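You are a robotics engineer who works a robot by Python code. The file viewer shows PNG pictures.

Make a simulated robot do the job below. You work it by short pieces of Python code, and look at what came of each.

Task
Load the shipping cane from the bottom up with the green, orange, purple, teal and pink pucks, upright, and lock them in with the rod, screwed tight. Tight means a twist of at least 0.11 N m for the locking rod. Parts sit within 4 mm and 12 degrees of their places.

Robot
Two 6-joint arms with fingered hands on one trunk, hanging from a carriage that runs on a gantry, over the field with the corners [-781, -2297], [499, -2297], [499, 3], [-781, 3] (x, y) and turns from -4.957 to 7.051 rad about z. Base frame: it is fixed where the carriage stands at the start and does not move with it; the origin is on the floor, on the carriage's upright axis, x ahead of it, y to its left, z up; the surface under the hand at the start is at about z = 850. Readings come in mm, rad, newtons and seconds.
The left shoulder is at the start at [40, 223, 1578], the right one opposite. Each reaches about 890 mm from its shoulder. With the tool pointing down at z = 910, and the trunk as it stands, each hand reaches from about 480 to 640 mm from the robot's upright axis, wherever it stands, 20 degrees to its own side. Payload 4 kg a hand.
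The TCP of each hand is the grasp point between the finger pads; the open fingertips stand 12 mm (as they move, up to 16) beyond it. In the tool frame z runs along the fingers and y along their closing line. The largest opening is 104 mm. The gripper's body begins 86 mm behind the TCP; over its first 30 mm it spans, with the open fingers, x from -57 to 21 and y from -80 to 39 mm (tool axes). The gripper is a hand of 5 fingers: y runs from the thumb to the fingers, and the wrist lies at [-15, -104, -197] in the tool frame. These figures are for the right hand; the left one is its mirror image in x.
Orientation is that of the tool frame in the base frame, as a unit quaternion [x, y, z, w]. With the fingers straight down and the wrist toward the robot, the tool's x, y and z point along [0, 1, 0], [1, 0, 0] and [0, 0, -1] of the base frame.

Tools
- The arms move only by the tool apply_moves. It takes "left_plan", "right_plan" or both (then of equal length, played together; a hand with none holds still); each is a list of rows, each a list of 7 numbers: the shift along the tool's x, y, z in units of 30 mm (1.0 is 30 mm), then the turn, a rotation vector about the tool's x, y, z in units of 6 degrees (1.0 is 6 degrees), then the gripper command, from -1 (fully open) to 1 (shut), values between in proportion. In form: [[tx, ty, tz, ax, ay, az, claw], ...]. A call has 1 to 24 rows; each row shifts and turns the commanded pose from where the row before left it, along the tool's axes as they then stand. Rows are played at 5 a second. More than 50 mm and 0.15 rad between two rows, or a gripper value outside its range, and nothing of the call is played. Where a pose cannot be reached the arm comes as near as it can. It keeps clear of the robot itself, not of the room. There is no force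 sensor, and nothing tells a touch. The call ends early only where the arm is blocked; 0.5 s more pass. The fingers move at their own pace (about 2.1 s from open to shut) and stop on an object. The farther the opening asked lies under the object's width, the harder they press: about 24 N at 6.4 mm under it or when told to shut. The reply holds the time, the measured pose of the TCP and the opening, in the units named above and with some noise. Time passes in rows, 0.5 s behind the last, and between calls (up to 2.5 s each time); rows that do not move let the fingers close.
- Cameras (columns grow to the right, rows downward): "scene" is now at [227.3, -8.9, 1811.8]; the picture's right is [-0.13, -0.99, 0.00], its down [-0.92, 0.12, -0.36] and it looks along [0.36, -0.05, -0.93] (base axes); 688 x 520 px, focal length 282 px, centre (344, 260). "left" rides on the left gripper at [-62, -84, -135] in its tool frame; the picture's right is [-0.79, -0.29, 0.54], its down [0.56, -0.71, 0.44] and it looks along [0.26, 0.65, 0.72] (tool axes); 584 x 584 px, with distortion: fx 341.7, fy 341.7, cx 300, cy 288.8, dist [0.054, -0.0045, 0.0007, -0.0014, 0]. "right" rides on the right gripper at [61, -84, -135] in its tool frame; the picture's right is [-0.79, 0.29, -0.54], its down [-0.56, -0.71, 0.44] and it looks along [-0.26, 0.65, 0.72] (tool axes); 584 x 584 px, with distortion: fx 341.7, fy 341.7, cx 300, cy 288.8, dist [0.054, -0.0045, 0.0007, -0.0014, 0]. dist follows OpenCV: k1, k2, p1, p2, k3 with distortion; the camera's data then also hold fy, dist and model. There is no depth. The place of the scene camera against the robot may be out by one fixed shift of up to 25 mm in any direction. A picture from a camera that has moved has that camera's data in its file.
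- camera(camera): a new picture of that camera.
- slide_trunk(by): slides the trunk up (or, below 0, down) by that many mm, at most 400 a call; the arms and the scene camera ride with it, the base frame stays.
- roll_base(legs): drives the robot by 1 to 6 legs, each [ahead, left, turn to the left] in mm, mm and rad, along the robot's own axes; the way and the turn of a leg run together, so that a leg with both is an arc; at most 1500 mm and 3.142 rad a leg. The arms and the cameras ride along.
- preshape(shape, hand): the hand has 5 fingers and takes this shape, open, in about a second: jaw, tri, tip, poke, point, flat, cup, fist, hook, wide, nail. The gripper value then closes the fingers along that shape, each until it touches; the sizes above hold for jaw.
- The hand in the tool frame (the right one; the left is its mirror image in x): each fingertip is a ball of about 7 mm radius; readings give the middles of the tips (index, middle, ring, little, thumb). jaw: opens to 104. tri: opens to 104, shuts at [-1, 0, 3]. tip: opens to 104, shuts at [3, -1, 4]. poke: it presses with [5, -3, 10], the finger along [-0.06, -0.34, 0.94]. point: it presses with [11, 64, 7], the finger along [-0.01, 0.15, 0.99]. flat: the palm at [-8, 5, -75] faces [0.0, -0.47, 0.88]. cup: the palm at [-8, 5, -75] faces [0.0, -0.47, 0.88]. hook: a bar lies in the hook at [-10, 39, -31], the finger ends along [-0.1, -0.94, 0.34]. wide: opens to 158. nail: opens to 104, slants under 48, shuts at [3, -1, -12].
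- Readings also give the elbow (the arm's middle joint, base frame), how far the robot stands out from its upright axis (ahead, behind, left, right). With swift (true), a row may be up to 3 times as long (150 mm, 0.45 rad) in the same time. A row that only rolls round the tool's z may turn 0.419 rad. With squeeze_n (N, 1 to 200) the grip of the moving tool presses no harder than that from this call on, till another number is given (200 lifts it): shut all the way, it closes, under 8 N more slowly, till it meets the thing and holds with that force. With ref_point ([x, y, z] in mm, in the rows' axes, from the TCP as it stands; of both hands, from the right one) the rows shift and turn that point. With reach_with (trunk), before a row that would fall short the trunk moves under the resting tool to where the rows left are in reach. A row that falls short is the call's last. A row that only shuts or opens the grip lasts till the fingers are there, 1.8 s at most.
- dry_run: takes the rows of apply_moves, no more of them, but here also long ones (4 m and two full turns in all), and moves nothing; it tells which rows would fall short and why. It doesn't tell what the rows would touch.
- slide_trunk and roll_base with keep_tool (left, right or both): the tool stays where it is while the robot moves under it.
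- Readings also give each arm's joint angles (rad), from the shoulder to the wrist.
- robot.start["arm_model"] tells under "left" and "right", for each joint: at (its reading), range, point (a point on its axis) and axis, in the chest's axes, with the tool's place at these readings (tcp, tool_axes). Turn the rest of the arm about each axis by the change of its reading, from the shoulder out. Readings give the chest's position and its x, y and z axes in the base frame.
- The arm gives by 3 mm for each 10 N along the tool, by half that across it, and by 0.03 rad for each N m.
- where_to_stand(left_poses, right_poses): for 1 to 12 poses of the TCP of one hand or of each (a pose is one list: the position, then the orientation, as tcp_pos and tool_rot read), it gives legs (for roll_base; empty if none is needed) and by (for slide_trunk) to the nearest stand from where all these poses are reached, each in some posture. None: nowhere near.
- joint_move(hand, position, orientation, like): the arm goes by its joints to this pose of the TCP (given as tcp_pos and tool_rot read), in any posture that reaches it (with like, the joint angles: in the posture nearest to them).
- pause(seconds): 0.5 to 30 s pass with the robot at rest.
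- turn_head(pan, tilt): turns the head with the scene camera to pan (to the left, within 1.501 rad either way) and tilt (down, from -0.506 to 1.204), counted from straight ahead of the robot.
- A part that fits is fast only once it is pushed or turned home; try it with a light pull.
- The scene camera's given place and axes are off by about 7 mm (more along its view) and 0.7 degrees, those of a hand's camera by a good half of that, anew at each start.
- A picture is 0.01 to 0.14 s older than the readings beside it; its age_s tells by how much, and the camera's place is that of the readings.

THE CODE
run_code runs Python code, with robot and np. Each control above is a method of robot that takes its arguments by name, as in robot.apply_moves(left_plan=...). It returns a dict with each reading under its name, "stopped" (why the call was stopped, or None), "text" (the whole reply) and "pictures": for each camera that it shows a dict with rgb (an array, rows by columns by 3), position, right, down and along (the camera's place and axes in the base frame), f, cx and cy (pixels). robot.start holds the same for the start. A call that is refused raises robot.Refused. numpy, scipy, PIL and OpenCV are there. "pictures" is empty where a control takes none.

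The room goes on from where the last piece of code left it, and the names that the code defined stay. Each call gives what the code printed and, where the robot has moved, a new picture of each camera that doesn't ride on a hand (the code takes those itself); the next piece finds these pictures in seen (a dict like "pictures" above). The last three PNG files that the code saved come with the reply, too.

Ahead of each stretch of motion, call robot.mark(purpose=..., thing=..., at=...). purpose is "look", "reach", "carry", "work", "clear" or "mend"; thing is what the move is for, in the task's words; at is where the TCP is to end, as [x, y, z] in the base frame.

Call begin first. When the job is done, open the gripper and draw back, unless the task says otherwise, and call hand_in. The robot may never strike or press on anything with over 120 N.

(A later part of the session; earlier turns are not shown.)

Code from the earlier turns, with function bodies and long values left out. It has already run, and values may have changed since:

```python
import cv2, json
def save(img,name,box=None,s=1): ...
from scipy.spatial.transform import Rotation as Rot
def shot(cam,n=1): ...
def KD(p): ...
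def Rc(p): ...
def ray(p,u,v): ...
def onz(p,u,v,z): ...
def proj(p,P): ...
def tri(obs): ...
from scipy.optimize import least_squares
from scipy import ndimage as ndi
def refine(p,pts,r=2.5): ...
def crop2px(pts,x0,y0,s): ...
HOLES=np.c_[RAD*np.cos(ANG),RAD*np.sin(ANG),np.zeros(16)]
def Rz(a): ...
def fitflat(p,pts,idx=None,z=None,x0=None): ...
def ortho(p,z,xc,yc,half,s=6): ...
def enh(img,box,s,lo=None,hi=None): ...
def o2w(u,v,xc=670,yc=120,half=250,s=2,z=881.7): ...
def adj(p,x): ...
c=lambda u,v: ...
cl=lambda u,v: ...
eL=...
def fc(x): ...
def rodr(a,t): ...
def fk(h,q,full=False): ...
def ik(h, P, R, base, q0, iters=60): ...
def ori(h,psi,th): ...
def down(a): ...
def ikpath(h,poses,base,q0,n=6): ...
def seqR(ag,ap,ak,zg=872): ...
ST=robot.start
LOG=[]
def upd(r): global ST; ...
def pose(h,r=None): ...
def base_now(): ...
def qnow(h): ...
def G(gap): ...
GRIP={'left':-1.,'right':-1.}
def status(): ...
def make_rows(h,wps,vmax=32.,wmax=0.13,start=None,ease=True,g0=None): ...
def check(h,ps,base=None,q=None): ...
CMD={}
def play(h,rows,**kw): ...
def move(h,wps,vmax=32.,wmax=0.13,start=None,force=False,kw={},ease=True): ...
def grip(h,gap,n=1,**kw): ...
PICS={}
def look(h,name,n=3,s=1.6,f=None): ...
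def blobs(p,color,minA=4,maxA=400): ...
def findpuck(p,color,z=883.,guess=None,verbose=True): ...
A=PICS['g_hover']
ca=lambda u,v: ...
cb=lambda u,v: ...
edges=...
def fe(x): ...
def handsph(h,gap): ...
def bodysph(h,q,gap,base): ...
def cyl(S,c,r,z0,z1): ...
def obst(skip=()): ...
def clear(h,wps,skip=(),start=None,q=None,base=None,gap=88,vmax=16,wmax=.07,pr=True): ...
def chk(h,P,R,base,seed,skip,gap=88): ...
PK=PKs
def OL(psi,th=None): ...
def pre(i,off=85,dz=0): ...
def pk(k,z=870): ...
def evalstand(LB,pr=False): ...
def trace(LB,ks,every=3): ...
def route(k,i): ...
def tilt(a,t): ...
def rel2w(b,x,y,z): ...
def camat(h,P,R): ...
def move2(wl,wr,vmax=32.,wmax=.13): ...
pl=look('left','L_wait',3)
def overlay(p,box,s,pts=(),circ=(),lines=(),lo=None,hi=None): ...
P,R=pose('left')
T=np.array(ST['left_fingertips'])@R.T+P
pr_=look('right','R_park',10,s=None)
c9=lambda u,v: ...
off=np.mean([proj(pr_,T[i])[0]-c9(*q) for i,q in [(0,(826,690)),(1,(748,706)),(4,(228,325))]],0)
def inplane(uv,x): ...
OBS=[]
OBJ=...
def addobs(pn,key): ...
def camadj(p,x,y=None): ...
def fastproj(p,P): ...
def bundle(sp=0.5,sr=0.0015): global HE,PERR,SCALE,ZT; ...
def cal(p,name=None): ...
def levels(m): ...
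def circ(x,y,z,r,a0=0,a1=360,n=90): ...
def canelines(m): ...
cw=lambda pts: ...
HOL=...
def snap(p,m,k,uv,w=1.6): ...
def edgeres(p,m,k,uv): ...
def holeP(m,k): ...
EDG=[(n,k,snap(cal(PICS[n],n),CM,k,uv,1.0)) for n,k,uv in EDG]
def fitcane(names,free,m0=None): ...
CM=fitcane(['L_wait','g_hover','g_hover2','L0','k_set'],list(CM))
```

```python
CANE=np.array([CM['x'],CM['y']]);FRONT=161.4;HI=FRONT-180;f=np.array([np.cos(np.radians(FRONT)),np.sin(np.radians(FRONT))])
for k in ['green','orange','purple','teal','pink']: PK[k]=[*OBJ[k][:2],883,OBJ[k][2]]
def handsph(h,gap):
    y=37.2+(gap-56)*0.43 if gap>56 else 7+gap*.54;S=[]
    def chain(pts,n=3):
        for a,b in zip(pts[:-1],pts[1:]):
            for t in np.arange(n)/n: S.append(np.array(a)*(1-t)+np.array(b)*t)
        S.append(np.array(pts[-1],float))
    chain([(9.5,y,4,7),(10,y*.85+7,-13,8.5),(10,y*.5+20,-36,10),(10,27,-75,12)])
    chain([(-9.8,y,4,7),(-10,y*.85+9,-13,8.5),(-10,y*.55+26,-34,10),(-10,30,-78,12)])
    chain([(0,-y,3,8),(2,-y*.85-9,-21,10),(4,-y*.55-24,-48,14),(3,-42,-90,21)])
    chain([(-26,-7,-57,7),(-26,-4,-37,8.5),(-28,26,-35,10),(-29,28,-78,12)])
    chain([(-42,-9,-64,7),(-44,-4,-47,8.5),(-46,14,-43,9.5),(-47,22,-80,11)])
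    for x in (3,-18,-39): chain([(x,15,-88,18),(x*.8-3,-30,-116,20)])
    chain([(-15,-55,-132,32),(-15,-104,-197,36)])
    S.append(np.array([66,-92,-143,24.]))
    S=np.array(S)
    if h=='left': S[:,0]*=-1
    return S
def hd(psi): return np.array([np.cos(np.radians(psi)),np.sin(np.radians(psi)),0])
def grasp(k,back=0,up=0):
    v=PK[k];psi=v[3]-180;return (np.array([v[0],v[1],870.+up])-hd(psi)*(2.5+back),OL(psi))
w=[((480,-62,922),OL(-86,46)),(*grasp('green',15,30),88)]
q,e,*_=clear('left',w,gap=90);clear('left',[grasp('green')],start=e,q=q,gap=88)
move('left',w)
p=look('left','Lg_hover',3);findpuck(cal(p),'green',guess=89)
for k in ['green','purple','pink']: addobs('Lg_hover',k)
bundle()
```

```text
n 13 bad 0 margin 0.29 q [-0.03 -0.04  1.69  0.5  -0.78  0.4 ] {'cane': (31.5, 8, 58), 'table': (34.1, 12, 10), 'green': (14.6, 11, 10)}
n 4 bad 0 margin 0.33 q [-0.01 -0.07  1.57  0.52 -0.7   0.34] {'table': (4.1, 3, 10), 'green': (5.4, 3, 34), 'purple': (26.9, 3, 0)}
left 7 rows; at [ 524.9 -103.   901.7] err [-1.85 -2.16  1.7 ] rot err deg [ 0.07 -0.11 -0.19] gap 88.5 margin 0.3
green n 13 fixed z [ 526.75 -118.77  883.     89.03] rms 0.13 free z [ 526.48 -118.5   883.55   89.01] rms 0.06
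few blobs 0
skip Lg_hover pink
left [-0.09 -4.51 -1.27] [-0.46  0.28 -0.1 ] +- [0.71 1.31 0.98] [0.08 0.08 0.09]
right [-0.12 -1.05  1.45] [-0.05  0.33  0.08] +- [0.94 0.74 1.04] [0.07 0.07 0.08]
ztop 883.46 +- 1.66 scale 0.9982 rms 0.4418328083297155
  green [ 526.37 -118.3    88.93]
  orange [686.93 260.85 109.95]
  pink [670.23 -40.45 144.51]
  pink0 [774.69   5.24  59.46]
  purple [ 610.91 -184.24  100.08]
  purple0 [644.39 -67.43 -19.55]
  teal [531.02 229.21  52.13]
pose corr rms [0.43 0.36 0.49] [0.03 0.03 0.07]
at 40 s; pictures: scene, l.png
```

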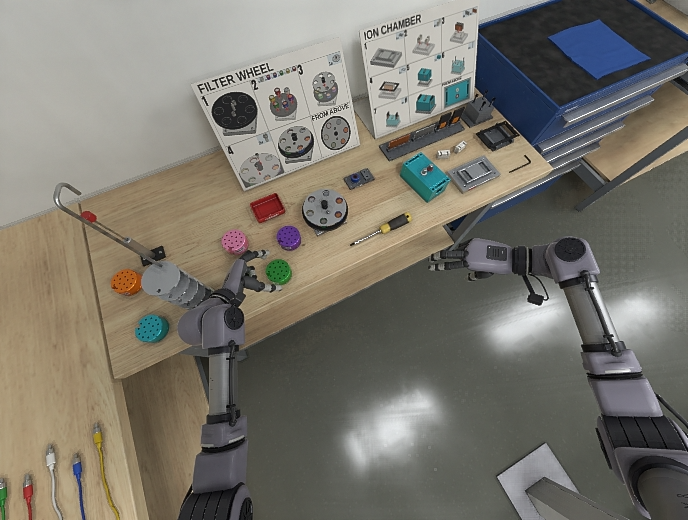

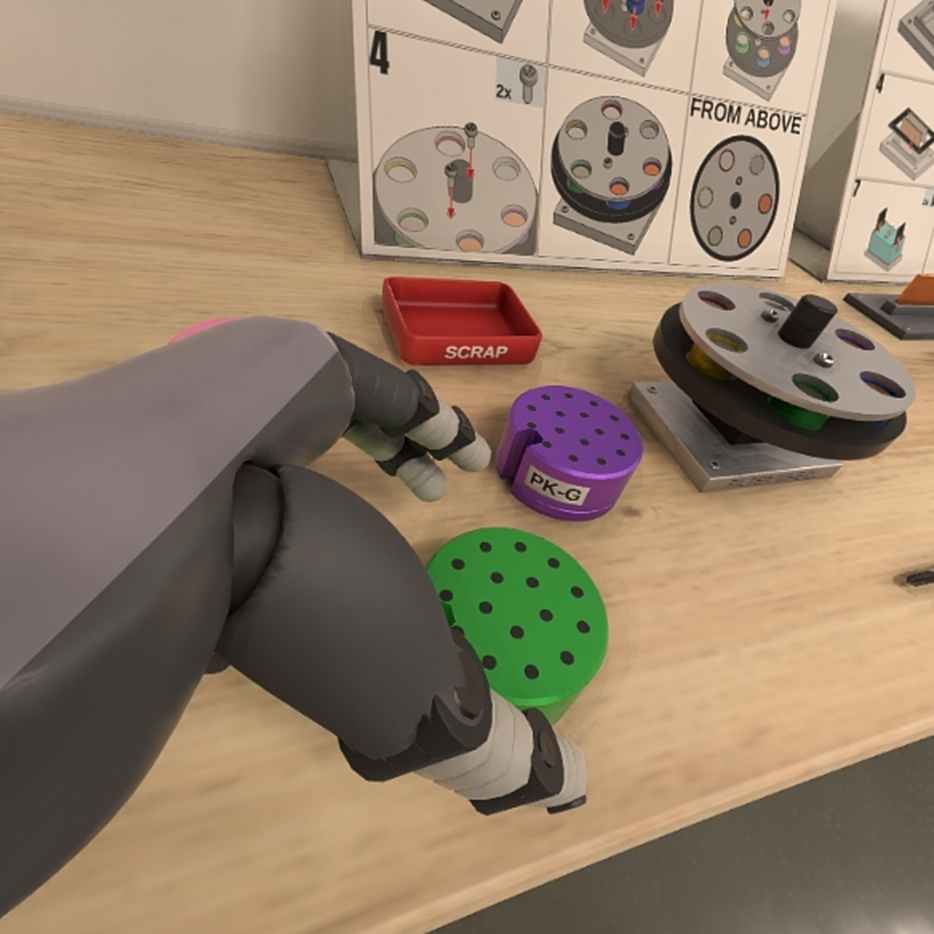

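```python
def mount(h):
    Ts=[];Rs=[]
    for n in (['L0','L_wait'] if h=='left' else ['R0']):
        p=PICS[n];P,R=p.get('pose') or pose(h,robot.start);Ts.append(R.T@(p['position']-P));Rs.append(R.T@Rc(p).T)
    return Ts,Rs
print(mount('left'))
MT={h:(mount(h)[0][0],Rot.from_matrix(mount(h)[1][0]).as_matrix()) for h in ['left','right']}
def tcp_of(p):
    t,M=MT[p['cam']];R=Rot.from_matrix(Rc(p).T).as_matrix()@M.T;return p['position']-R@t,R
for i in range(5):
    q=robot.camera(camera='left')['pictures']['left'];q['cam']='left';Pq,Rq=tcp_of(q);print(Pq,np.degrees(Rot.from_matrix(Rq@CMD['left'][1].T).as_rotvec()))
print(CMD['left'][0],pose('left')[0])
for n,p in PICS.items():
    if p.get('pose'): print(n,tcp_of(p)[0]-p['pose'][0])
```

```text
([array([ -60.9,  -83.4, -134.2]), array([ -59.85,  -83.04, -134.15])], [array([[-0.79,  0.56,  0.26],
       [-0.29, -0.71,  0.65],
       [ 0.54,  0.44,  0.72]]), array([[-0.79,  0.56,  0.26],
       [-0.29, -0.7 ,  0.65],
       [ 0.54,  0.44,  0.72]])])
[ 525.42 -101.29  901.59] [-0.06  0.   -0.18]
[ 525.42 -101.29  901.59] [-0.06  0.   -0.18]
[ 525.42 -101.29  901.59] [-0.06  0.   -0.18]
[ 525.42 -101.29  901.59] [-0.06  0.   -0.18]
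[ 525.42 -101.29  901.59] [-0.06  0.   -0.18]
[ 526.75 -100.84  900.  ] [ 524.9 -103.   901.7]
R1 [ 0.57  0.04 -0.54]
g_hover [-0.46  1.16 -0.43]
g_hover2 [-0.47  0.74 -0.57]
p_hover [-0.79  0.17  0.14]
p_grip [-0.37 -1.37 -0.56]
p_set [ 0.29 -0.59  1.47]
p_rel [ 1.2  -0.16 -0.9 ]
k_hover [-1.23 -0.66  0.16]
k_grip [-2.02  1.06 -0.51]
k_set [1.29 0.89 0.85]
k_rel [-1.04  0.18 -0.08]
L_wait [ 0.21  0.31 -0.59]
R_park [-2.13  0.92 -1.2 ]
Lg_hover [ 0.52  1.71 -0.11]
at 40 s; pictures: none, as the robot has not moved
```

```python
def mount_est(h):
    Ts=[];Rs=[]
    for n,p in PICS.items():
        if p.get('pose') and p['cam']==h: P,R=p['pose'];Ts.append(R.T@(p['position']-P));Rs.append(R.T@Rc(p).T)
    nom=np.array([-62,-84,-135.] if h=='left' else [61,-84,-135.])
    return (np.sum(Ts,0)+6*nom)/(len(Ts)+6),Rot.from_matrix(np.array(Rs)).mean().as_matrix()
MT={h:mount_est(h) for h in ['left','right']};print(MT['left'][0],MT['right'][0])
def best_pose(name):
    p=PICS[name];q=camadj(p,np.zeros(6),PERR.get(name));a=tcp_of(q);b=p['pose'];w=0.75 if name in PERR else .5
    return a[0]*w+b[0]*(1-w),Rot.from_matrix(np.array([a[1],b[1]])).mean([w,1-w]).as_matrix()
for k in ['green','orange','purple','teal','pink']: PK[k]=[*OBJ[k][:2],883,OBJ[k][2]]
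st=best_pose('Lg_hover');print(st[0])
move('left',[(*grasp('green',0,0.3),82)],start=st,vmax=16)
p=look('left','Lg_down',3);findpuck(cal(p),'green',guess=89);print(tcp_of(p)[0])
pr_=look('right','R_g',6,s=None);save(enh(pr_['rgb'],(170,100,300,230),7,0,220),'a.png')
```

```text
[ -61.41  -83.71 -134.97] [  61.77  -83.98 -135.42]
[ 525.64 -101.55  900.73]
left 4 rows; at [ 528.3 -116.5  868.8] err [ 1.89 -0.7  -1.5 ] rot err deg [ 0.07 -0.26 -0.14] gap 81.3 margin 0.33
green n 14 fixed z [ 526.26 -118.23  883.     88.96] rms 0.05 free z [ 526.26 -118.24  882.99   88.96] rms 0.05
[ 528.58 -114.47  867.53]
at 41 s; pictures: scene, l.png, a.png
```

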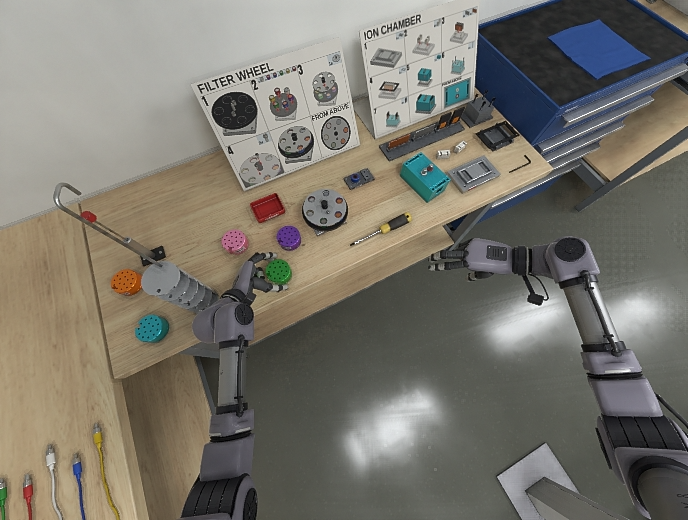

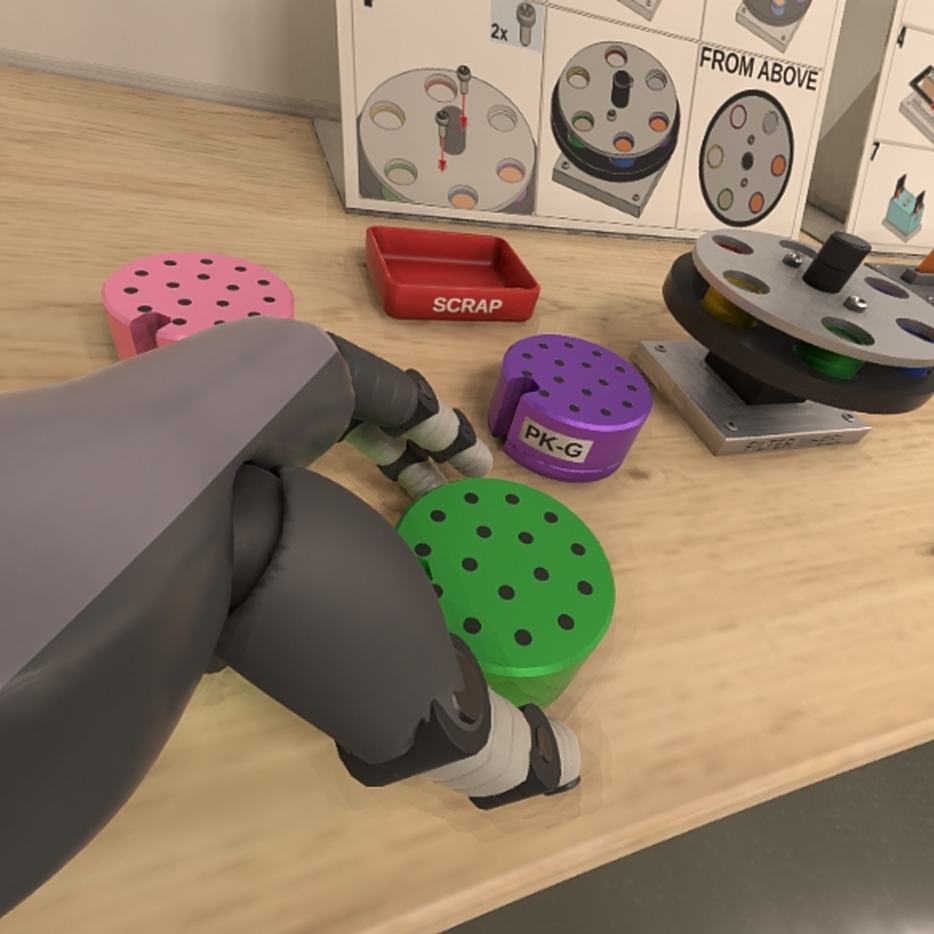

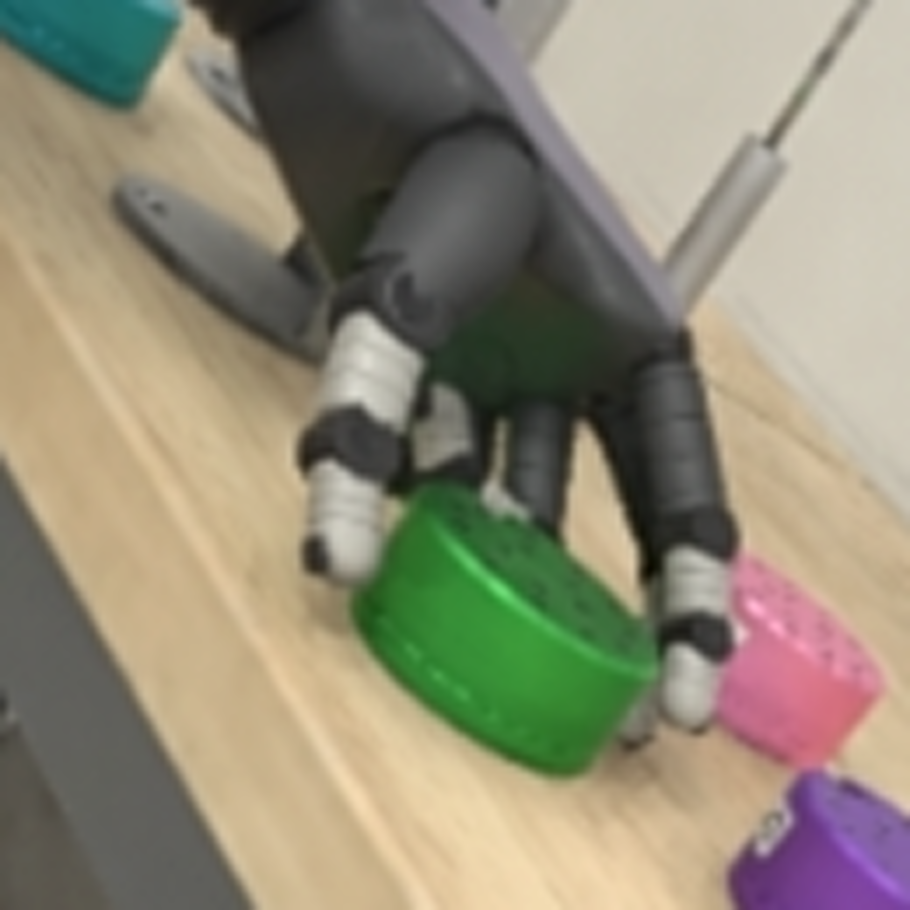

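```python
def rel(h,d,rv=(0,0,0),n=1,gap=None,R=None):
    """rows for a small base-frame shift d and base-frame turn rv (deg)"""
    R=CMD[h][1] if R is None else R;rows=[];P=CMD[h][0].copy()
    for i in range(n):
        a=R.T@np.radians(rv)/n;t=R.T@np.array(d,float)/n;rows.append([*map(float,t/30),*map(float,a/np.radians(6)),GRIP[h] if gap is None else G(gap)]);R=R@Rot.from_rotvec(a).as_matrix()
    CMD[h]=(P+d,R);return rows
def fit6(p,color,guess,z=883.,verbose=True,c0=None):
    """full pose of a puck's top face from its holes; returns centre, rotation"""
    r=findpuck(p,color,z=z,guess=guess,verbose=False);x0,idx,uv=r
    F=lambda x:(fastproj(p,SCALE*HOLES[idx]@(Rot.from_rotvec([x[3],x[4],0]).as_matrix()@Rz(x[5])).T+x[:3])-uv).ravel()
    s=least_squares(F,[*x0[:3],0,0,np.radians(x0[3])]);x=s.x;Rp=Rot.from_rotvec([x[3],x[4],0]).as_matrix()@Rz(x[5])
    if verbose: print(color,'n',len(idx),'top',x[:3],'tilt xy',np.degrees(x[3:5]),'notch %.2f'%np.degrees(x[5]),'rms %.2f'%np.sqrt(2*s.cost/len(idx)))
    return x[:3],Rp
def inhand(p,color,guess,z):
    c_,Rp=fit6(cal(p),color,guess,z);P,R=tcp_of(p);t=R.T@(c_-P);print('  in tool',t,'tcp',P);return t,R.T@Rp
for k in ['green','purple','pink']: addobs('Lg_down',k)
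H0=inhand(PICS['Lg_down'],'green',89,883)
play('left',rel('left',[-2,-.8,1.6],gap=72)+[[0,0,0,0,0,0,G(44)]]);print(ST['left_finger_gap'],ST['left_fingertips'],pose('left')[0])
p=look('left','Lg_grip',3);H1=inhand(p,'green',89,883);findpuck(cal(p),'purple',guess=100,z=ZT);findpuck(cal(p),'pink',guess=144,z=ZT);print(OBJ['purple'],OBJ['pink'])
```

```text
green n 14 top [ 526.13 -118.13  883.21] tilt xy [-0.   -0.01] notch 88.96 rms 0.05
  in tool [-13.99  -2.35  -8.  ] tcp [ 528.58 -114.47  867.53]
56.2 [[-9.2, 37.7, 3.4], [10.3, 37.6, 2.8], [25.3, -7.3, -61.7], [41.9, -10.4, -65.9], [-0.5, -37.0, 2.4]] [ 525.3 -117.1  869.7]
green n 14 top [ 527.08 -117.4   884.51] tilt xy [0.08 0.04] notch 89.02 rms 0.05
  in tool [-12.34   0.16  -7.84] tcp [ 526.98 -114.68  870.15]
purple n 15 fixed z [ 612.36 -184.99  883.46  100.11] rms 0.13 free z [ 611.63 -184.41  884.04  100.1 ] rms 0.08
pink n 13 fixed z [671.71 -40.14 883.46 144.57] rms 0.15 free z [670.64 -40.23 884.07 144.59] rms 0.06
[np.float64(610.9080762160733), np.float64(-184.2416726053068), np.float64(100.08153387727711)] [np.float64(670.2345080105069), np.float64(-40.448058115550765), np.float64(144.51197256052072)]
at 43 s; pictures: scene, l.png
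```

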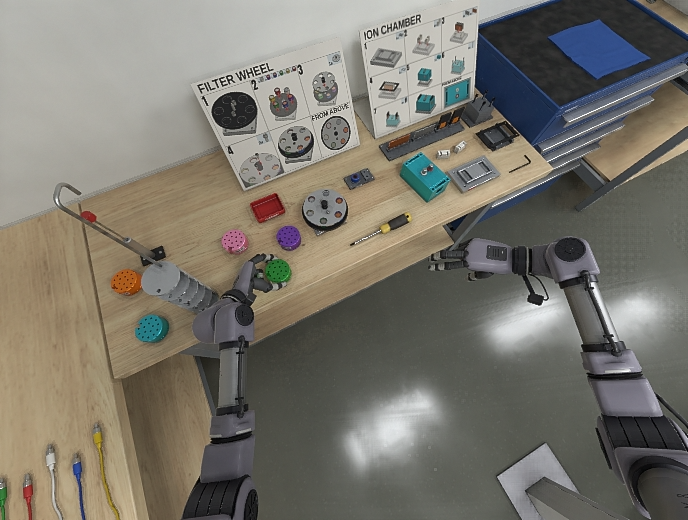

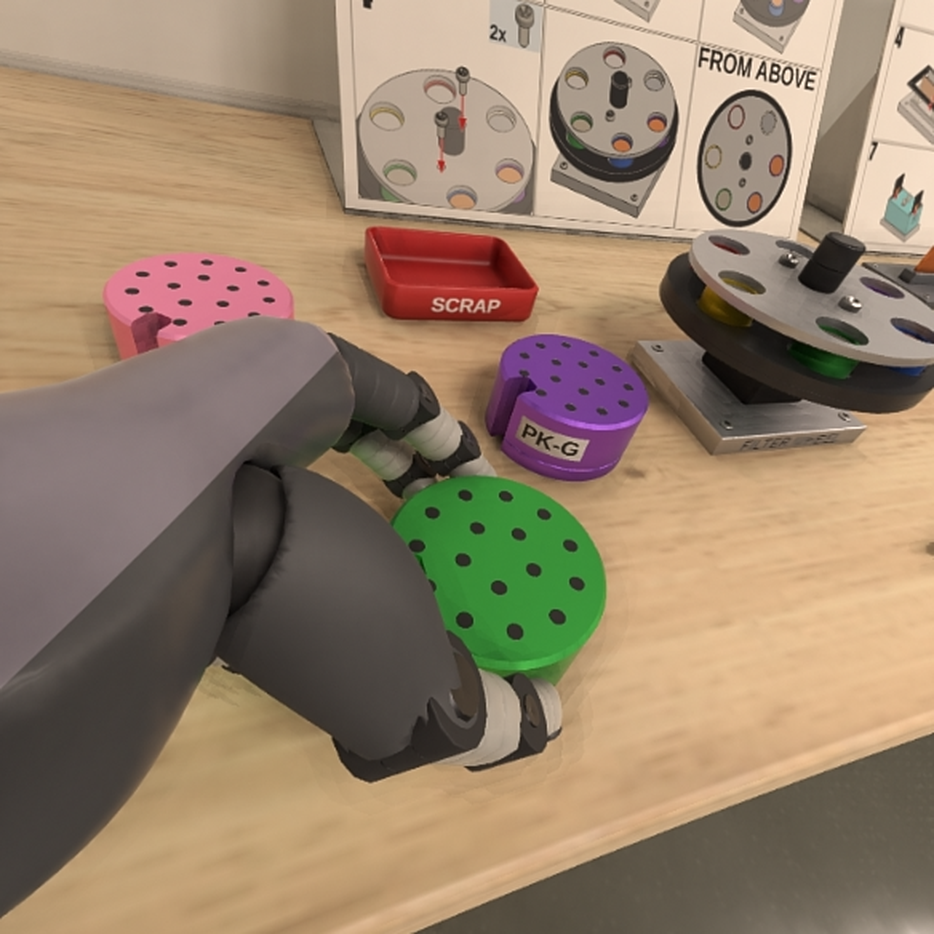

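```python
def toolfor(H,c,notch):
    R=Rz(np.radians(notch))@H[1].T;return np.array(c,float)-R@H[0],R
def slot(i,off,lat=0,dz=1.5):
    return np.r_[np.array([CM['x'],CM['y']])+f*off+np.array([f[1],-f[0]])*lat,CM['z0']+i*CM['pitch']+33+dz]
def puckclear(H,wps,start,skip):
    rows,ps=make_rows('left',wps,10,.05,start);C=np.array([P+R@H[0] for P,R in ps]);o={}
    for k,(c_,r,z0,z1) in obst(skip).items():
        dr=np.linalg.norm(C[:,:2]-c_,axis=1)-r-33;dz=C[:,2]-33-z1;d=np.maximum(dr,dz).min()
        if d<30:o[k]=round(float(d),1)
    print('puck clearance',o)
CMD['left']=(tcp_of(p)[0]-[0.6,0,0.6],tcp_of(p)[1])
H=H1
w=[toolfor(H,(520,-112,897),91),toolfor(H,(462,-35,903),122),toolfor(H,(445,70,897),150),toolfor(H,slot(0,84),FRONT)]
clear('left',w,skip=['green'],start=CMD['left'],gap=56);puckclear(H,w,CMD['left'],['green'])
robot.mark(purpose='carry',thing='green puck',at=list(toolfor(H,slot(0,26),FRONT)[0]))
move('left',w,start=CMD['left'],vmax=28);PK['green']=None
p=look('left','Lg_pre',4);H2=inhand(p,'green',FRONT,890.5)
save(overlay(cal(p),(220,100,520,430),3,lines=canelines(CM)),'a.png')
```

```text
n 21 bad 0 margin 0.15 q [-0.4  -0.06  1.63 -1.14 -0.77  2.52] {'cane': (31.3, 15, 0), 'table': (10.5, 20, 10)}
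puck clearance {'cane': 12.5, 'table': 7.0}
left 12 rows; at [486.7 -77.2 888.6] err [  21.34 -198.67   12.27] rot err deg [ -0.22  -0.35 -54.54] gap 55.1 margin 0.15
green n 3 top [492.59 -72.84 888.89] tilt xy [ 5.75 -2.78] notch 166.93 rms 0.00
  in tool [ 1.54  6.63 -0.27] tcp [486.6  -75.92 889.83]
at 44 s; pictures: scene, l.png, a.png
```

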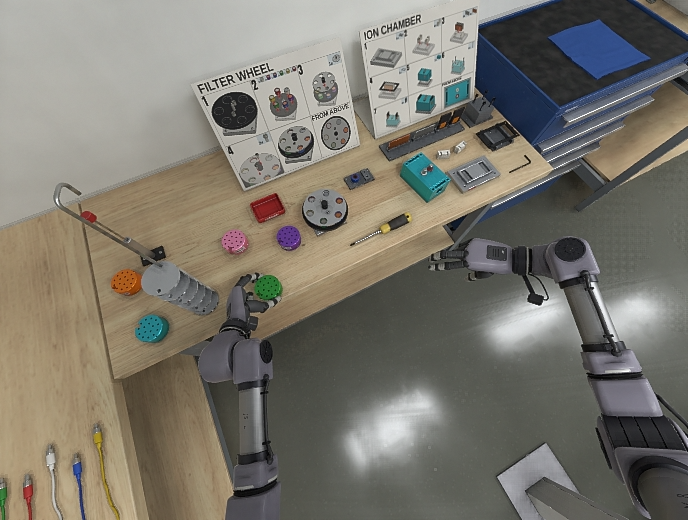

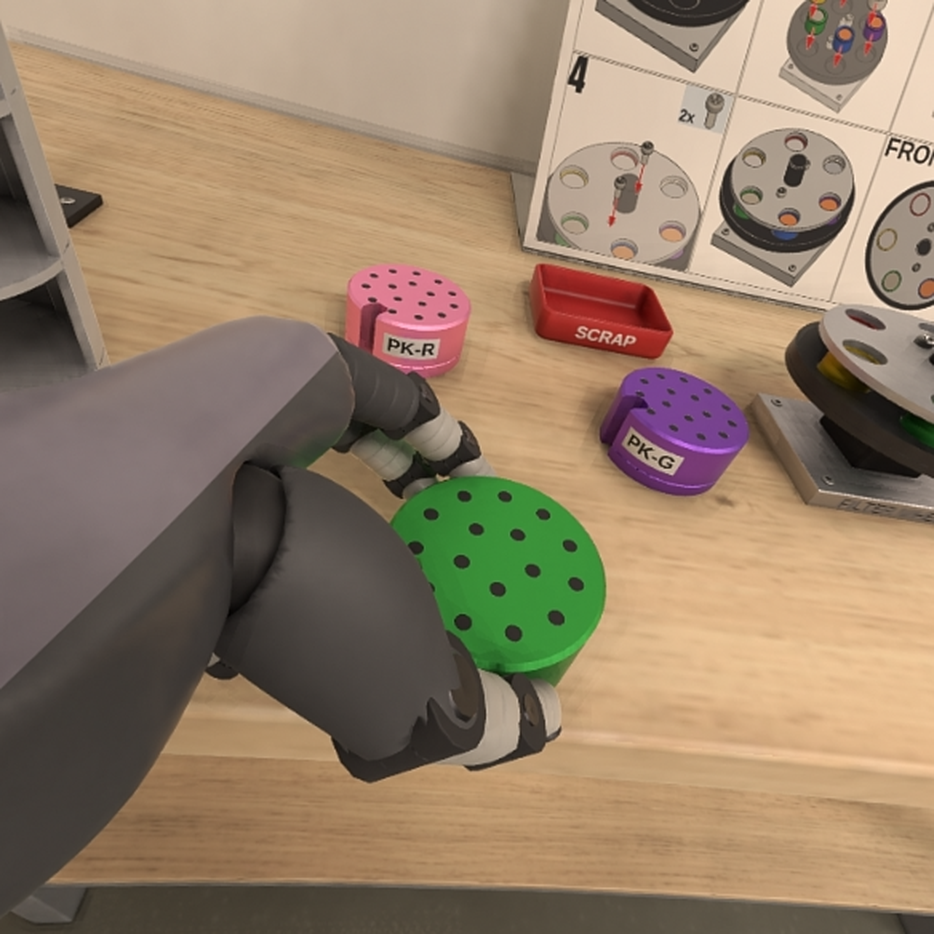

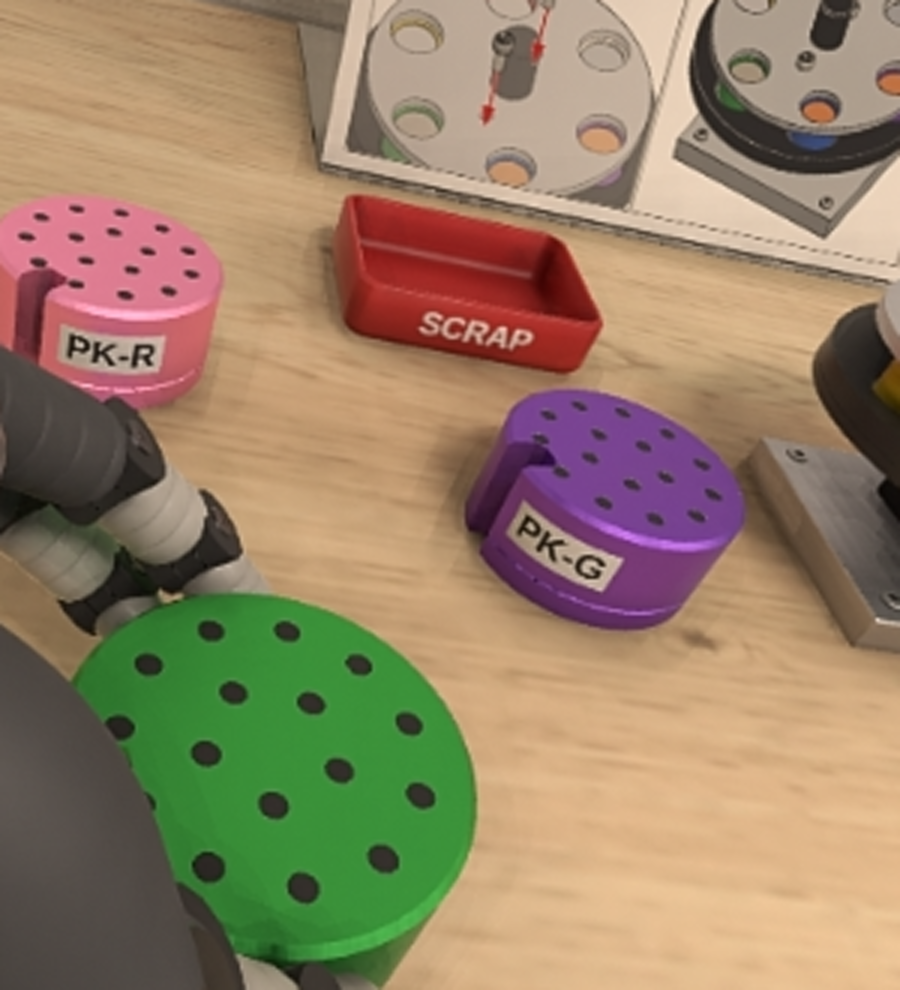

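```python
print(ST['text']);print(ST['stopped'])
print([k for k in ST.keys()])
```

```text
time: 44.2
left_tcp_pos: [486.7, -77.2, 888.6]
left_tool_rot: [0.547, 0.735, -0.238, 0.323]
left_finger_gap: 55.1
left_shape: tri
left_fingertips: [[-8.6, 36.7, 3.7], [10.4, 38.2, 4.6], [26.8, -5.5, -65.2], [43.3, -7.6, -69.6], [-0.5, -37.0, 2.4]]
left_joint angles: [-0.227, -0.195, 0.0, 1.766, 0.082, -0.559, 0.738]
left_elbow: [33.1, 82.1, 1069.7]
left hand out of reach, approached as far as the arm can: row 4 (row 4: the arm would meet the robot's body; short by 17.0 mm and 0.087 rad)
right_tcp_pos: [304.8, -510.2, 938.6]
right_tool_rot: [0.333, 0.918, 0.201, 0.074]
right_finger_gap: 100.8
right_shape: tri
right_fingertips: [[10.8, 57.0, 2.7], [-10.1, 58.9, 4.1], [-26.1, -7.2, -55.0], [-41.5, -9.7, -62.2], [0.1, -59.8, 2.1]]
right_joint angles: [0.072, 0.641, 0.0, 1.559, 1.677, -1.3, -1.349]
right_elbow: [-73.5, -499.9, 1136.4]
left joints allow a turn about the tool's z of: [3.491, 0.0]
trunk travel left (down, up): [-578.0, 222.0]
robot x, y, heading: [-15.2, -71.2, -0.349]
stands out: [521.0, 94.0, 288.0, 535.0]
chest position: [-14.1, -65.3, 1406.4]
chest axes: [[0.9402, -0.3407, 0.0001], [0.3407, 0.9402, 0.0], [-0.0001, 0.0, 1.0]]
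head pan, tilt: [-0.131, 1.201]
None
['stopped', 'text', 'time', 'left_tcp_pos', 'left_tool_rot', 'left_finger_gap', 'left_shape', 'left_fingertips', 'left_joint angles', 'left_elbow', 'left hand out of reach, approached as far as the arm can', 'right_tcp_pos', 'right_tool_rot', 'right_finger_gap', 'right_shape', 'right_fingertips', 'right_joint angles', 'right_elbow', "left joints allow a turn about the tool's z of", 'trunk travel left (down, up)', 'robot x, y, heading', 'stands out', 'chest position', 'chest axes', 'head pan, tilt', 'pictures']
at 44 s; pictures: none, as the robot has not moved
```

```python
print(robot.dry_run(left_plan=[[0,0,0,0,0,0,GRIP['left']]])['text'])
def elbowr(h,q): 
    e=fk(h,q,True)[2][2];return np.hypot(e[0],e[1])
print(elbowr('left',qnow('left')))
def check(h,ps,base=None,q=None):
    base=base or base_now();q=qnow(h) if q is None else q;mm=9;bad=[];dq=0;er=999
    for i,(P,R) in enumerate(ps):
        q2,o,m=ik(h,P,R,base,q);mm=min(mm,m);dq=max(dq,np.abs(q2-q).max());q=q2;e=elbowr(h,q);er=min(er,e)
        if not o or e<153: bad.append(i)
    return bad,round(mm,2),round(dq,2),q,round(er)
def upd(r):
    global ST
    ST=r; LOG.append(r)
    short=[k for k in r if 'out of reach' in k]
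    if short and not r['stopped']: r['stopped']=short[0]+str(r[short[0]])
    if r['stopped']: print('STOPPED',r['stopped'])
    return r
def dry(h,rows):
    if len(rows)>24: return 'too long for dry run'
    return robot.dry_run(**{h+'_plan':rows})['text']
p=PICS['Lg_pre'];H=inhand(p,'green',107,903)
for k in ['purple','pink']: addobs('Lg_pre',k);addobs('Lg_grip',k)
bundle();CM=fitcane(['L_wait','g_hover','g_hover2','L0','k_set'],list(CM));H=inhand(p,'green',107,903)
st=best_pose('Lg_pre')
w=[toolfor(H,(455,-10,902),112),toolfor(H,(443,60,898),132),toolfor(H,(452,110,893),154),toolfor(H,slot(0,84),FRONT)]
clear('left',w,skip=['green'],start=st,gap=56);puckclear(H,w,st,['green'])
rows,ps=make_rows('left',w,28,.13,st);print(check('left',ps));print(dry('left',rows))
```

```text
every row is in reach
left fingertips at the last pose, as now bent (base frame): [[524.0, -76.0, 894.0], [521.0, -63.0, 880.0], [462.0, -16.0, 914.0], [455.0, -3.0, 906.0], [451.0, -91.0, 888.0]]
156.401851840798
green n 14 top [487.28 -78.11 903.89] tilt xy [-1.38 -0.71] notch 106.75 rms 0.04
  in tool [-11.88   0.03  -7.85] tcp [486.6  -75.92 889.83]
left [-0.11 -4.71 -1.11] [-0.47  0.28 -0.08] +- [0.58 1.22 0.87] [0.05 0.07 0.07]
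right [ 0.08 -1.2   1.26] [-0.05  0.33  0.08] +- [0.9  0.69 0.96] [0.07 0.07 0.08]
ztop 883.82 +- 1.58 scale 0.9979 rms 0.43138160121958846
  green [ 526.43 -118.29   88.92]
  orange [686.89 260.65 109.95]
  pink [670.17 -40.47 144.51]
  pink0 [774.65   5.2   59.46]
  purple [ 610.95 -184.24  100.07]
  purple0 [644.4  -67.45 -19.55]
  teal [531.11 229.03  52.13]
pose corr rms [0.41 0.34 0.52] [0.03 0.03 0.06]
['L_wait', 'g_hover', 'g_hover2', 'L0', 'k_set'] {'x': 547.61, 'y': 93.96, 'z0': 856.83, 'pitch': 38.91, 'R': 37.24, 'th': 3.07, 'topth': 5.95, 'front': 161.5, 'rh': 28.06, 'base': 6.28} rms 0.37
green n 14 top [487.47 -78.05 903.95] tilt xy [-1.36 -0.7 ] notch 106.74 rms 0.04
  in tool [-11.93   0.23  -7.89] tcp [486.6  -75.92 889.83]
n 19 bad 0 margin 0.22 q [-0.39 -0.07  1.65 -1.1  -0.78  2.47] {'cane': (28.2, 11, 0), 'table': (11.3, 18, 10)}
puck clearance {'cane': 12.5, 'table': 9.3}
([], np.float64(0.22), np.float64(0.37), array([-0.39, -0.07,  1.65, -1.1 , -0.78,  2.47]), 162)
every row is in reach
left fingertips at the last pose, as now bent (base frame): [[484.0, 151.0, 882.0], [472.0, 157.0, 868.0], [400.0, 135.0, 905.0], [385.0, 137.0, 897.0], [454.0, 84.0, 877.0]]
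at 44 s; pictures: scene
```

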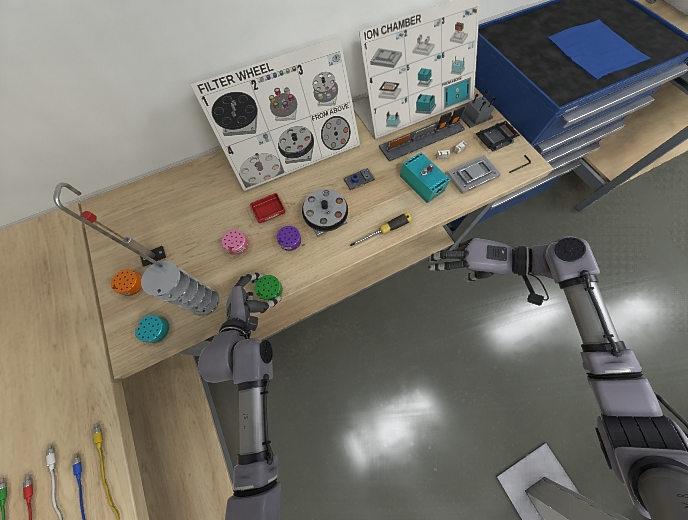

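```python
def move(h,wps,vmax=32.,wmax=0.13,start=None,kw={},ease=True,extra=0):
    rows,ps=make_rows(h,wps,vmax,wmax,start,ease)
    c=check(h,ps)
    if c[0]: print('IK problem',c);raise RuntimeError('ik')
    if len(rows)<=24:
        t=dry(h,rows)
        if 'every row is in reach' not in t: print(t);raise RuntimeError('dry')
    rows=rows+[[0,0,0,0,0,0,rows[-1][6]]]*extra
    ok=play(h,rows,**kw);CMD[h]=ps[-1]
    P,R=pose(h);print(h,len(rows),'rows; at',P,'err',P-ps[-1][0],'rot err deg',np.degrees(Rot.from_matrix(R@ps[-1][1].T).as_rotvec()),'gap',ST[h+'_finger_gap'],'margin',c[1],'elbow',c[4])
    if not ok: raise RuntimeError('stopped')
move('left',w,start=st,vmax=28)
p=look('left','Lg_pre2',4);H2=inhand(p,'green',FRONT,891)
save(overlay(cal(p),(220,100,520,430),3,lines=canelines(CM)),'a.png')
```

```text
left 11 rows; at [462.5 117.6 877.3] err [-2.88 -3.72  0.02] rot err deg [-0.3   0.09 -0.05] gap 55.0 margin 0.22 elbow 162
green n 14 top [465.14 118.37 893.72] tilt xy [-1.34 -0.39] notch 161.71 rms 0.05
  in tool [-11.97   0.24  -8.25] tcp [462.66 118.8  879.4 ]
at 47 s; pictures: scene, l.png, a.png
```

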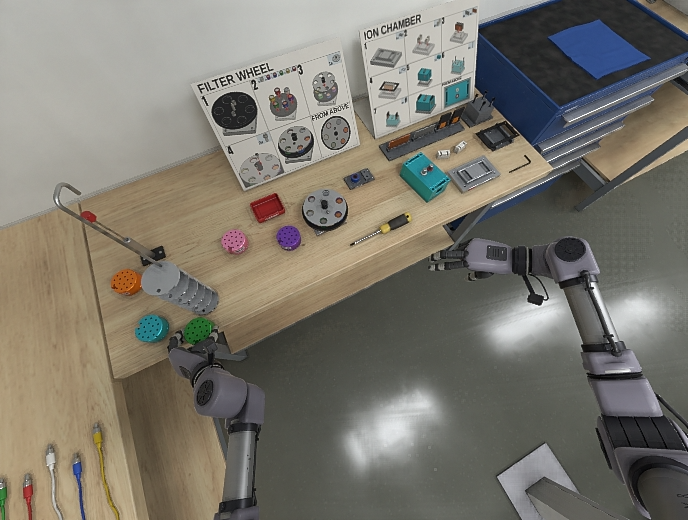

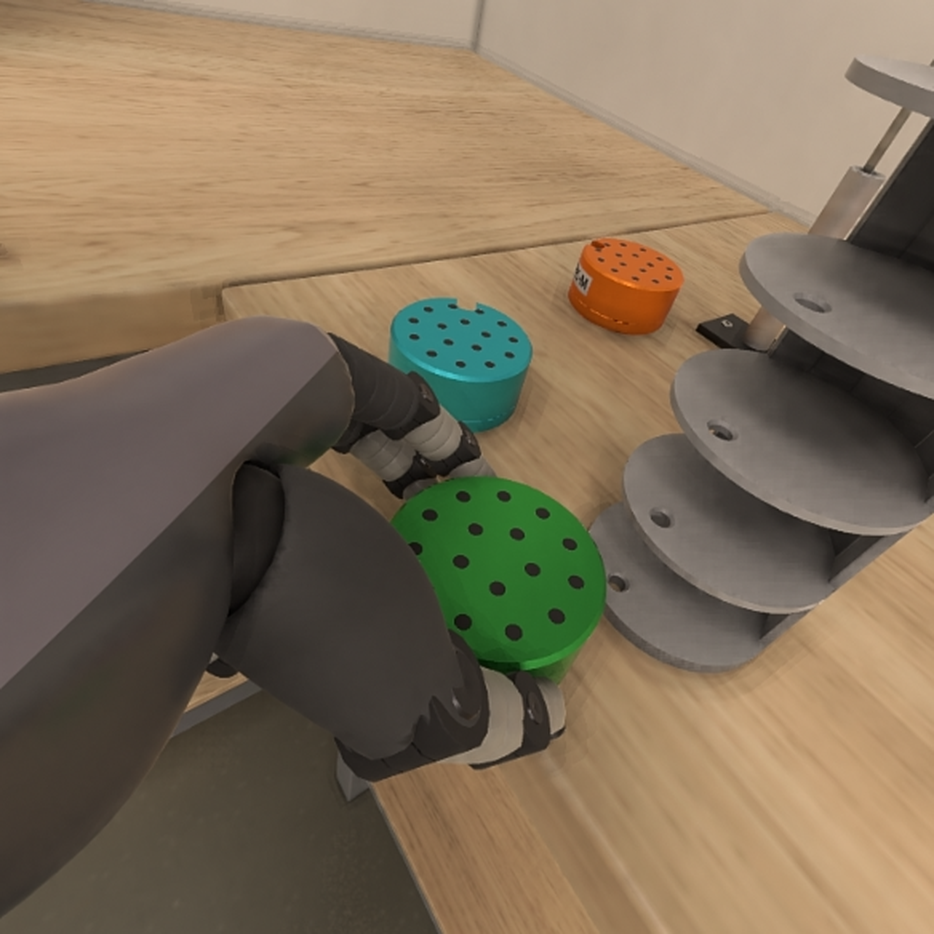

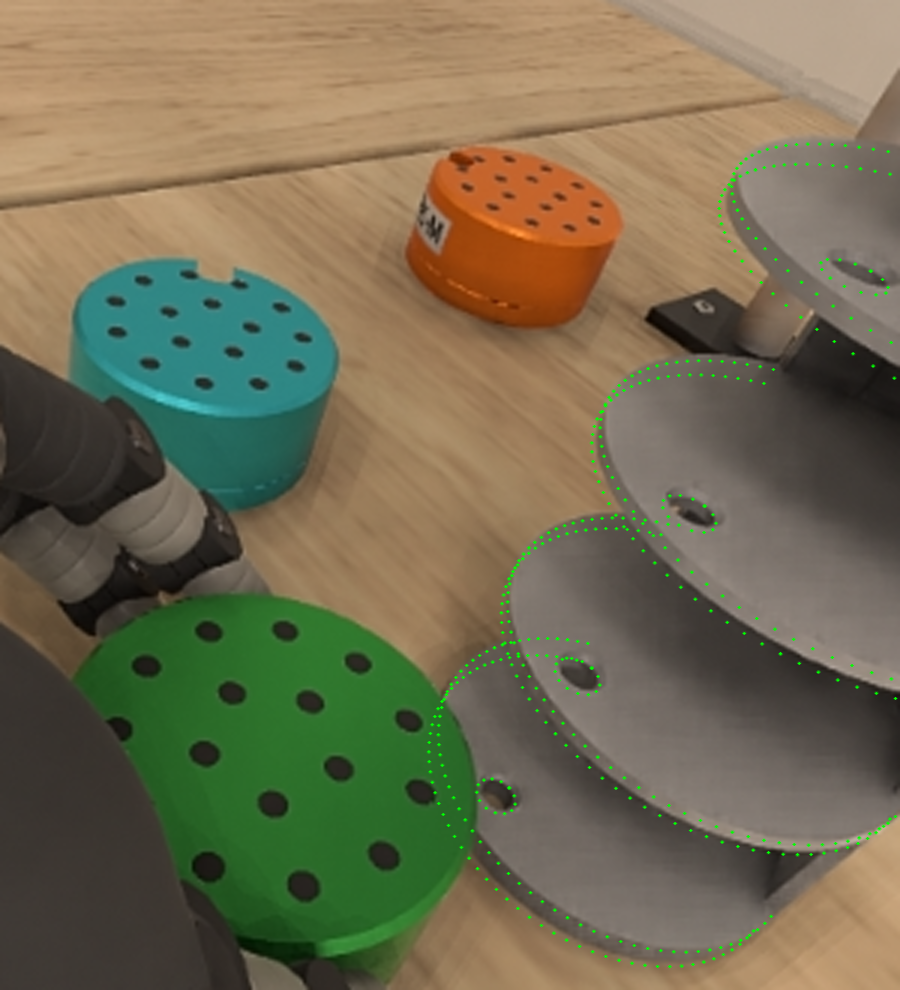

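```python
HANDPOLY=np.array([(0,385),(120,362),(235,310),(320,315),(365,350),(430,368),(470,410),(500,470),(470,500),(420,510),(400,530),(445,600),(480,640),(520,690),(570,700),(595,780),(585,822),(470,820),(360,790),(240,690),(170,730),(0,934)])/1.6
def occluded(p,X,m,pucks=(),lev=None):
    o=p['position'];occ=np.zeros(len(X),bool);L=levels(m)
    def disc(cx,cy,z,r):
        t=(z-o[2])/(X[:,2]-o[2]+1e-9);Q=o+(X-o)*t[:,None];return (t>0)&(t<1-1e-4)&(np.hypot(Q[:,0]-cx,Q[:,1]-cy)<r)
    for k,z in L.items():
        if lev is None or k[1]!=lev: occ|=disc(m['x'],m['y'],z,m['R']+1.5)
    for c_ in pucks:
        for dz in (0,8,16,24,33): occ|=disc(c_[0],c_[1],c_[2]-dz,35.5)
    uv=fastproj(p,X)
    occ|=np.array([cv2.pointPolygonTest(HANDPOLY.astype(np.float32),(float(u),float(v)),True)>-3 for u,v in uv])
    occ|=(uv.min(1)<6)|(uv.max(1)>577)|((X-o)@p['along']<30)
    return occ
def snapn(g,u,n,w):
    t=np.array([n[1],-n[0]]);s=np.arange(-w-.6,w+.61,.1);Q=u+s[:,None,None]*n+np.arange(-1.5,1.6,1)[None,:,None]*t
    prof=cv2.remap(g,Q[...,0].astype(np.float32),Q[...,1].astype(np.float32),cv2.INTER_CUBIC).mean(1)
    d=np.linalg.norm(prof[12:]-prof[:-12],axis=1);j=d.argmax()
    return (u+n*s[j+6],d[j]) if 0<j<len(d)-1 else (None,0)
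def autoedges(p,m,pucks,w=1.5,thr=9):
    g=cv2.GaussianBlur(p['rgb'].astype(np.float32),(0,0),0.6);out=[];o=p['position']
    for k,z in levels(m).items():
        a=np.radians(np.arange(m['front']-105,m['front']+106,3.));N=np.c_[np.cos(a),np.sin(a),0*a];X=np.array([m['x'],m['y'],z])+m['R']*N
        V=o-X;V/=np.linalg.norm(V,axis=1)[:,None];facing=(V*N).sum(1);up=(o[2]>z)==(k[2]=='t')
        ok=~occluded(p,X,m,pucks,k[1])&((facing<-0.1) if up else (facing>0.25))
        uv=fastproj(p,X);T=fastproj(p,X+np.c_[-N[:,1],N[:,0],0*a]*.5)-uv;T/=np.linalg.norm(T,axis=1)[:,None]
        for u,t,x,n_ in zip(uv[ok],T[ok],X[ok],N[ok]):
            n=np.array([-t[1],t[0]]);e,d=snapn(g,u,n,w)
            if d>thr: out.append((k,0,e,n,n_,d))
        if k[2]=='t' and o[2]>z+10:
            a=np.radians(np.arange(0,360,20.));N=np.c_[np.cos(a),np.sin(a),0*a];X=holeP(m,k)+m.get('hr',4.)*N;ok=~occluded(p,X,m,pucks,k[1])
            uv=fastproj(p,X);T=fastproj(p,X+np.c_[-N[:,1],N[:,0],0*a]*.1)-uv;T/=np.linalg.norm(T,axis=1)[:,None]
            for u,t,n_ in zip(uv[ok],T[ok],N[ok]):
                n=np.array([-t[1],t[0]]);e,d=snapn(g,u,n,w)
                if d>thr: out.append((k,1,e,n,n_,d))
    return out
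def eres(p,m,E):
    L=levels(m);X=np.array([(np.array([m['x'],m['y'],L[k]])+m['R']*N) if ty==0 else holeP(m,k)+m.get('hr',4.)*N for k,ty,e,n,N,d in E])
    return ((fastproj(p,X)-np.array([e[2] for e in E]))*np.array([e[3] for e in E])).sum(1)
def autocane(p,pucks,free=('x','y','z0'),m0=None,ws=(3,2,1.2,1.),show=None):
    m=dict(m0 or CM);m.setdefault('hr',4.)
    for w in ws:
        E=autoedges(p,m,pucks,w)
        s=least_squares(lambda x:eres(p,{**m,**dict(zip(free,x))},E),[m[k] for k in free],loss='cauchy',f_scale=.3*w);m.update(zip(free,s.x.tolist()))
    print('cane',{k:round(m[k],2) for k in free},'n',len(E),'med res %.2f'%np.median(np.abs(s.fun)))
    if show:
        im=overlay(p,show,3,lines=[])
        for e,r in zip(E,s.fun): cv2.circle(im,tuple(((e[2]-show[:2]+.5)*3*16-8).astype(int).tolist()),24,(0,255,0) if abs(r)<.4 else (255,0,0),-1,cv2.LINE_AA,4)
        save(im,'a.png')
    return m,E
for k in ['teal','orange']: addobs('Lg_pre2',k)
bundle()
pc=cal(PICS['Lg_pre2'],'Lg_pre2');cpk,Rpk=fit6(pc,'green',FRONT,892)
m,E=autocane(pc,[cpk],show=(330,20,584,440))
m2,E=autocane(pc,[cpk],free=('x','y','z0','R','front','rh','hr'),m0=m,ws=(1.,1.))
m3,E=autocane(pc,[cpk],free=('x','y','z0','R','front','rh','hr','pitch'),m0=m,ws=(1.,1.))
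m4,E=autocane(cal(PICS['L_wait'],'L_wait'),[],free=('x','y','z0','R','front','rh','hr'),m0=m,ws=(1.5,1.,1.))
```

```text
few blobs 2
skip Lg_pre2 orange
left [-0.28 -4.57 -1.04] [-0.47  0.29 -0.07] +- [0.5  0.89 0.83] [0.05 0.06 0.06]
right [ 0.05 -1.26  1.27] [-0.06  0.34  0.09] +- [0.72 0.58 0.86] [0.07 0.06 0.07]
ztop 883.80 +- 1.26 scale 0.9980 rms 0.4298827197488456
  green [ 526.43 -118.21   88.91]
  orange [687.   260.76 109.93]
  pink [670.21 -40.41 144.5 ]
  pink0 [774.72   5.25  59.45]
  purple [ 610.95 -184.19  100.06]
  purple0 [644.43 -67.38 -19.56]
  teal [531.19 229.18  52.13]
pose corr rms [0.41 0.32 0.53] [0.04 0.03 0.06]
green n 14 top [464.85 118.21 892.87] tilt xy [-1.4  -0.37] notch 161.70 rms 0.05
cane {'x': 547.65, 'y': 93.71, 'z0': 857.2} n 225 med res 0.10
cane {'x': 547.84, 'y': 93.67, 'z0': 857.18, 'R': 37.36, 'front': 161.21, 'rh': 28.07, 'hr': 4.21} n 234 med res 0.09
cane {'x': 555.7, 'y': 95.3, 'z0': 849.04, 'R': 39.25, 'front': 161.01, 'rh': 29.26, 'hr': 4.42, 'pitch': 40.81} n 233 med res 0.09
cane {'x': 547.87, 'y': 94.04, 'z0': 856.82, 'R': 37.34, 'front': 161.3, 'rh': 28.04, 'hr': 4.21} n 214 med res 0.10
at 47 s; pictures: a.png
```

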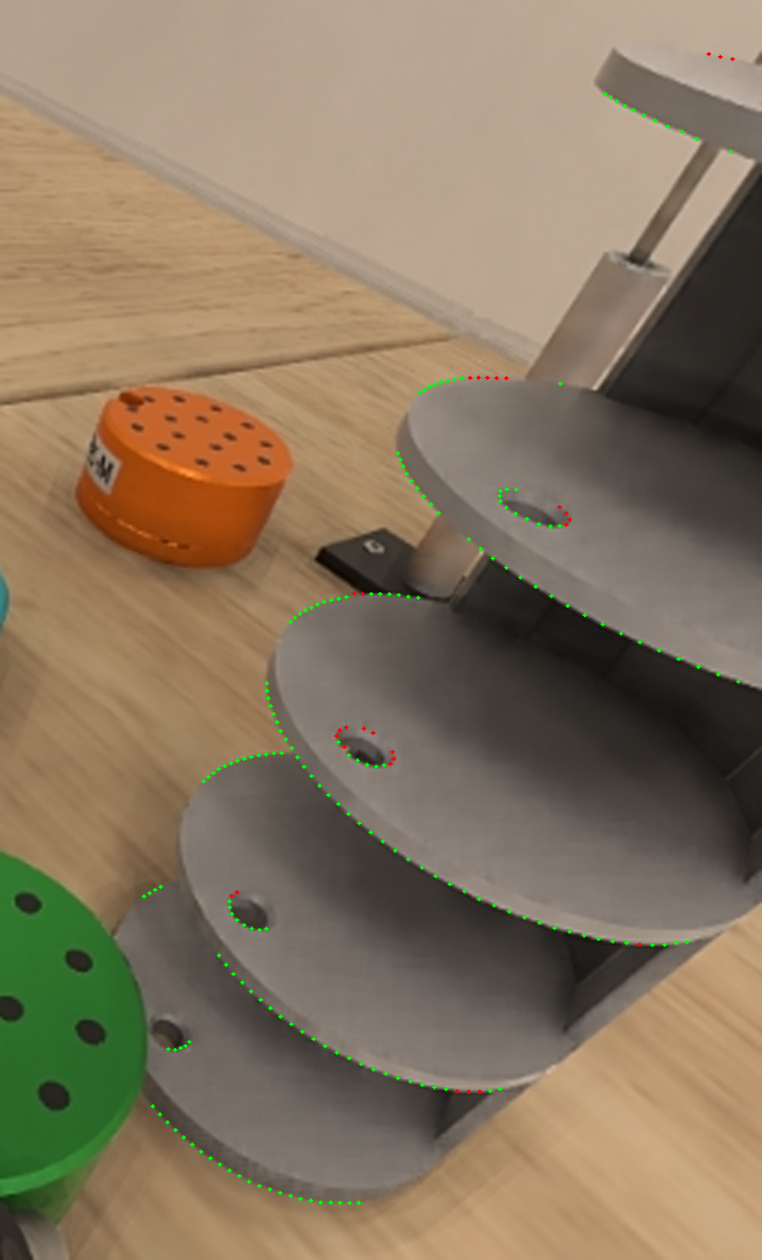

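```python
import re
def cmdpose(h,n=6):
    F=np.array(ST[h+'_fingertips']);R=CMD[h][1];Ps=[];rng=np.random.default_rng(1)
    for i in range(n):
        t=rng.uniform(-2,2,3)*(i>0)
        tx=robot.dry_run(**{h+'_plan':[[*map(float,t/30),0,0,0,GRIP[h]]]})['text']
        T=np.array(json.loads(re.search(r'\(base frame\): (\[\[.*\]\])',tx).group(1)));Ps.append((T-F@R.T)[[0,1,4]].mean(0)-R@t)
    return np.mean(Ps,0),np.std(Ps,0)
print(cmdpose('left'),CMD['left'][0],best_pose('Lg_pre2')[0])
q=qnow('left');P,R=fk('left',q);b=base_now();print(Rz(b[2])@P+[b[0],b[1],b[3]])
```

```text
(array([464.27, 119.29, 878.28]), array([0.06, 0.15, 0.15])) [465.38 121.32 877.28] [462.49 118.36 878.39]
[462.7  119.07 879.37]
at 47 s; pictures: scene
```

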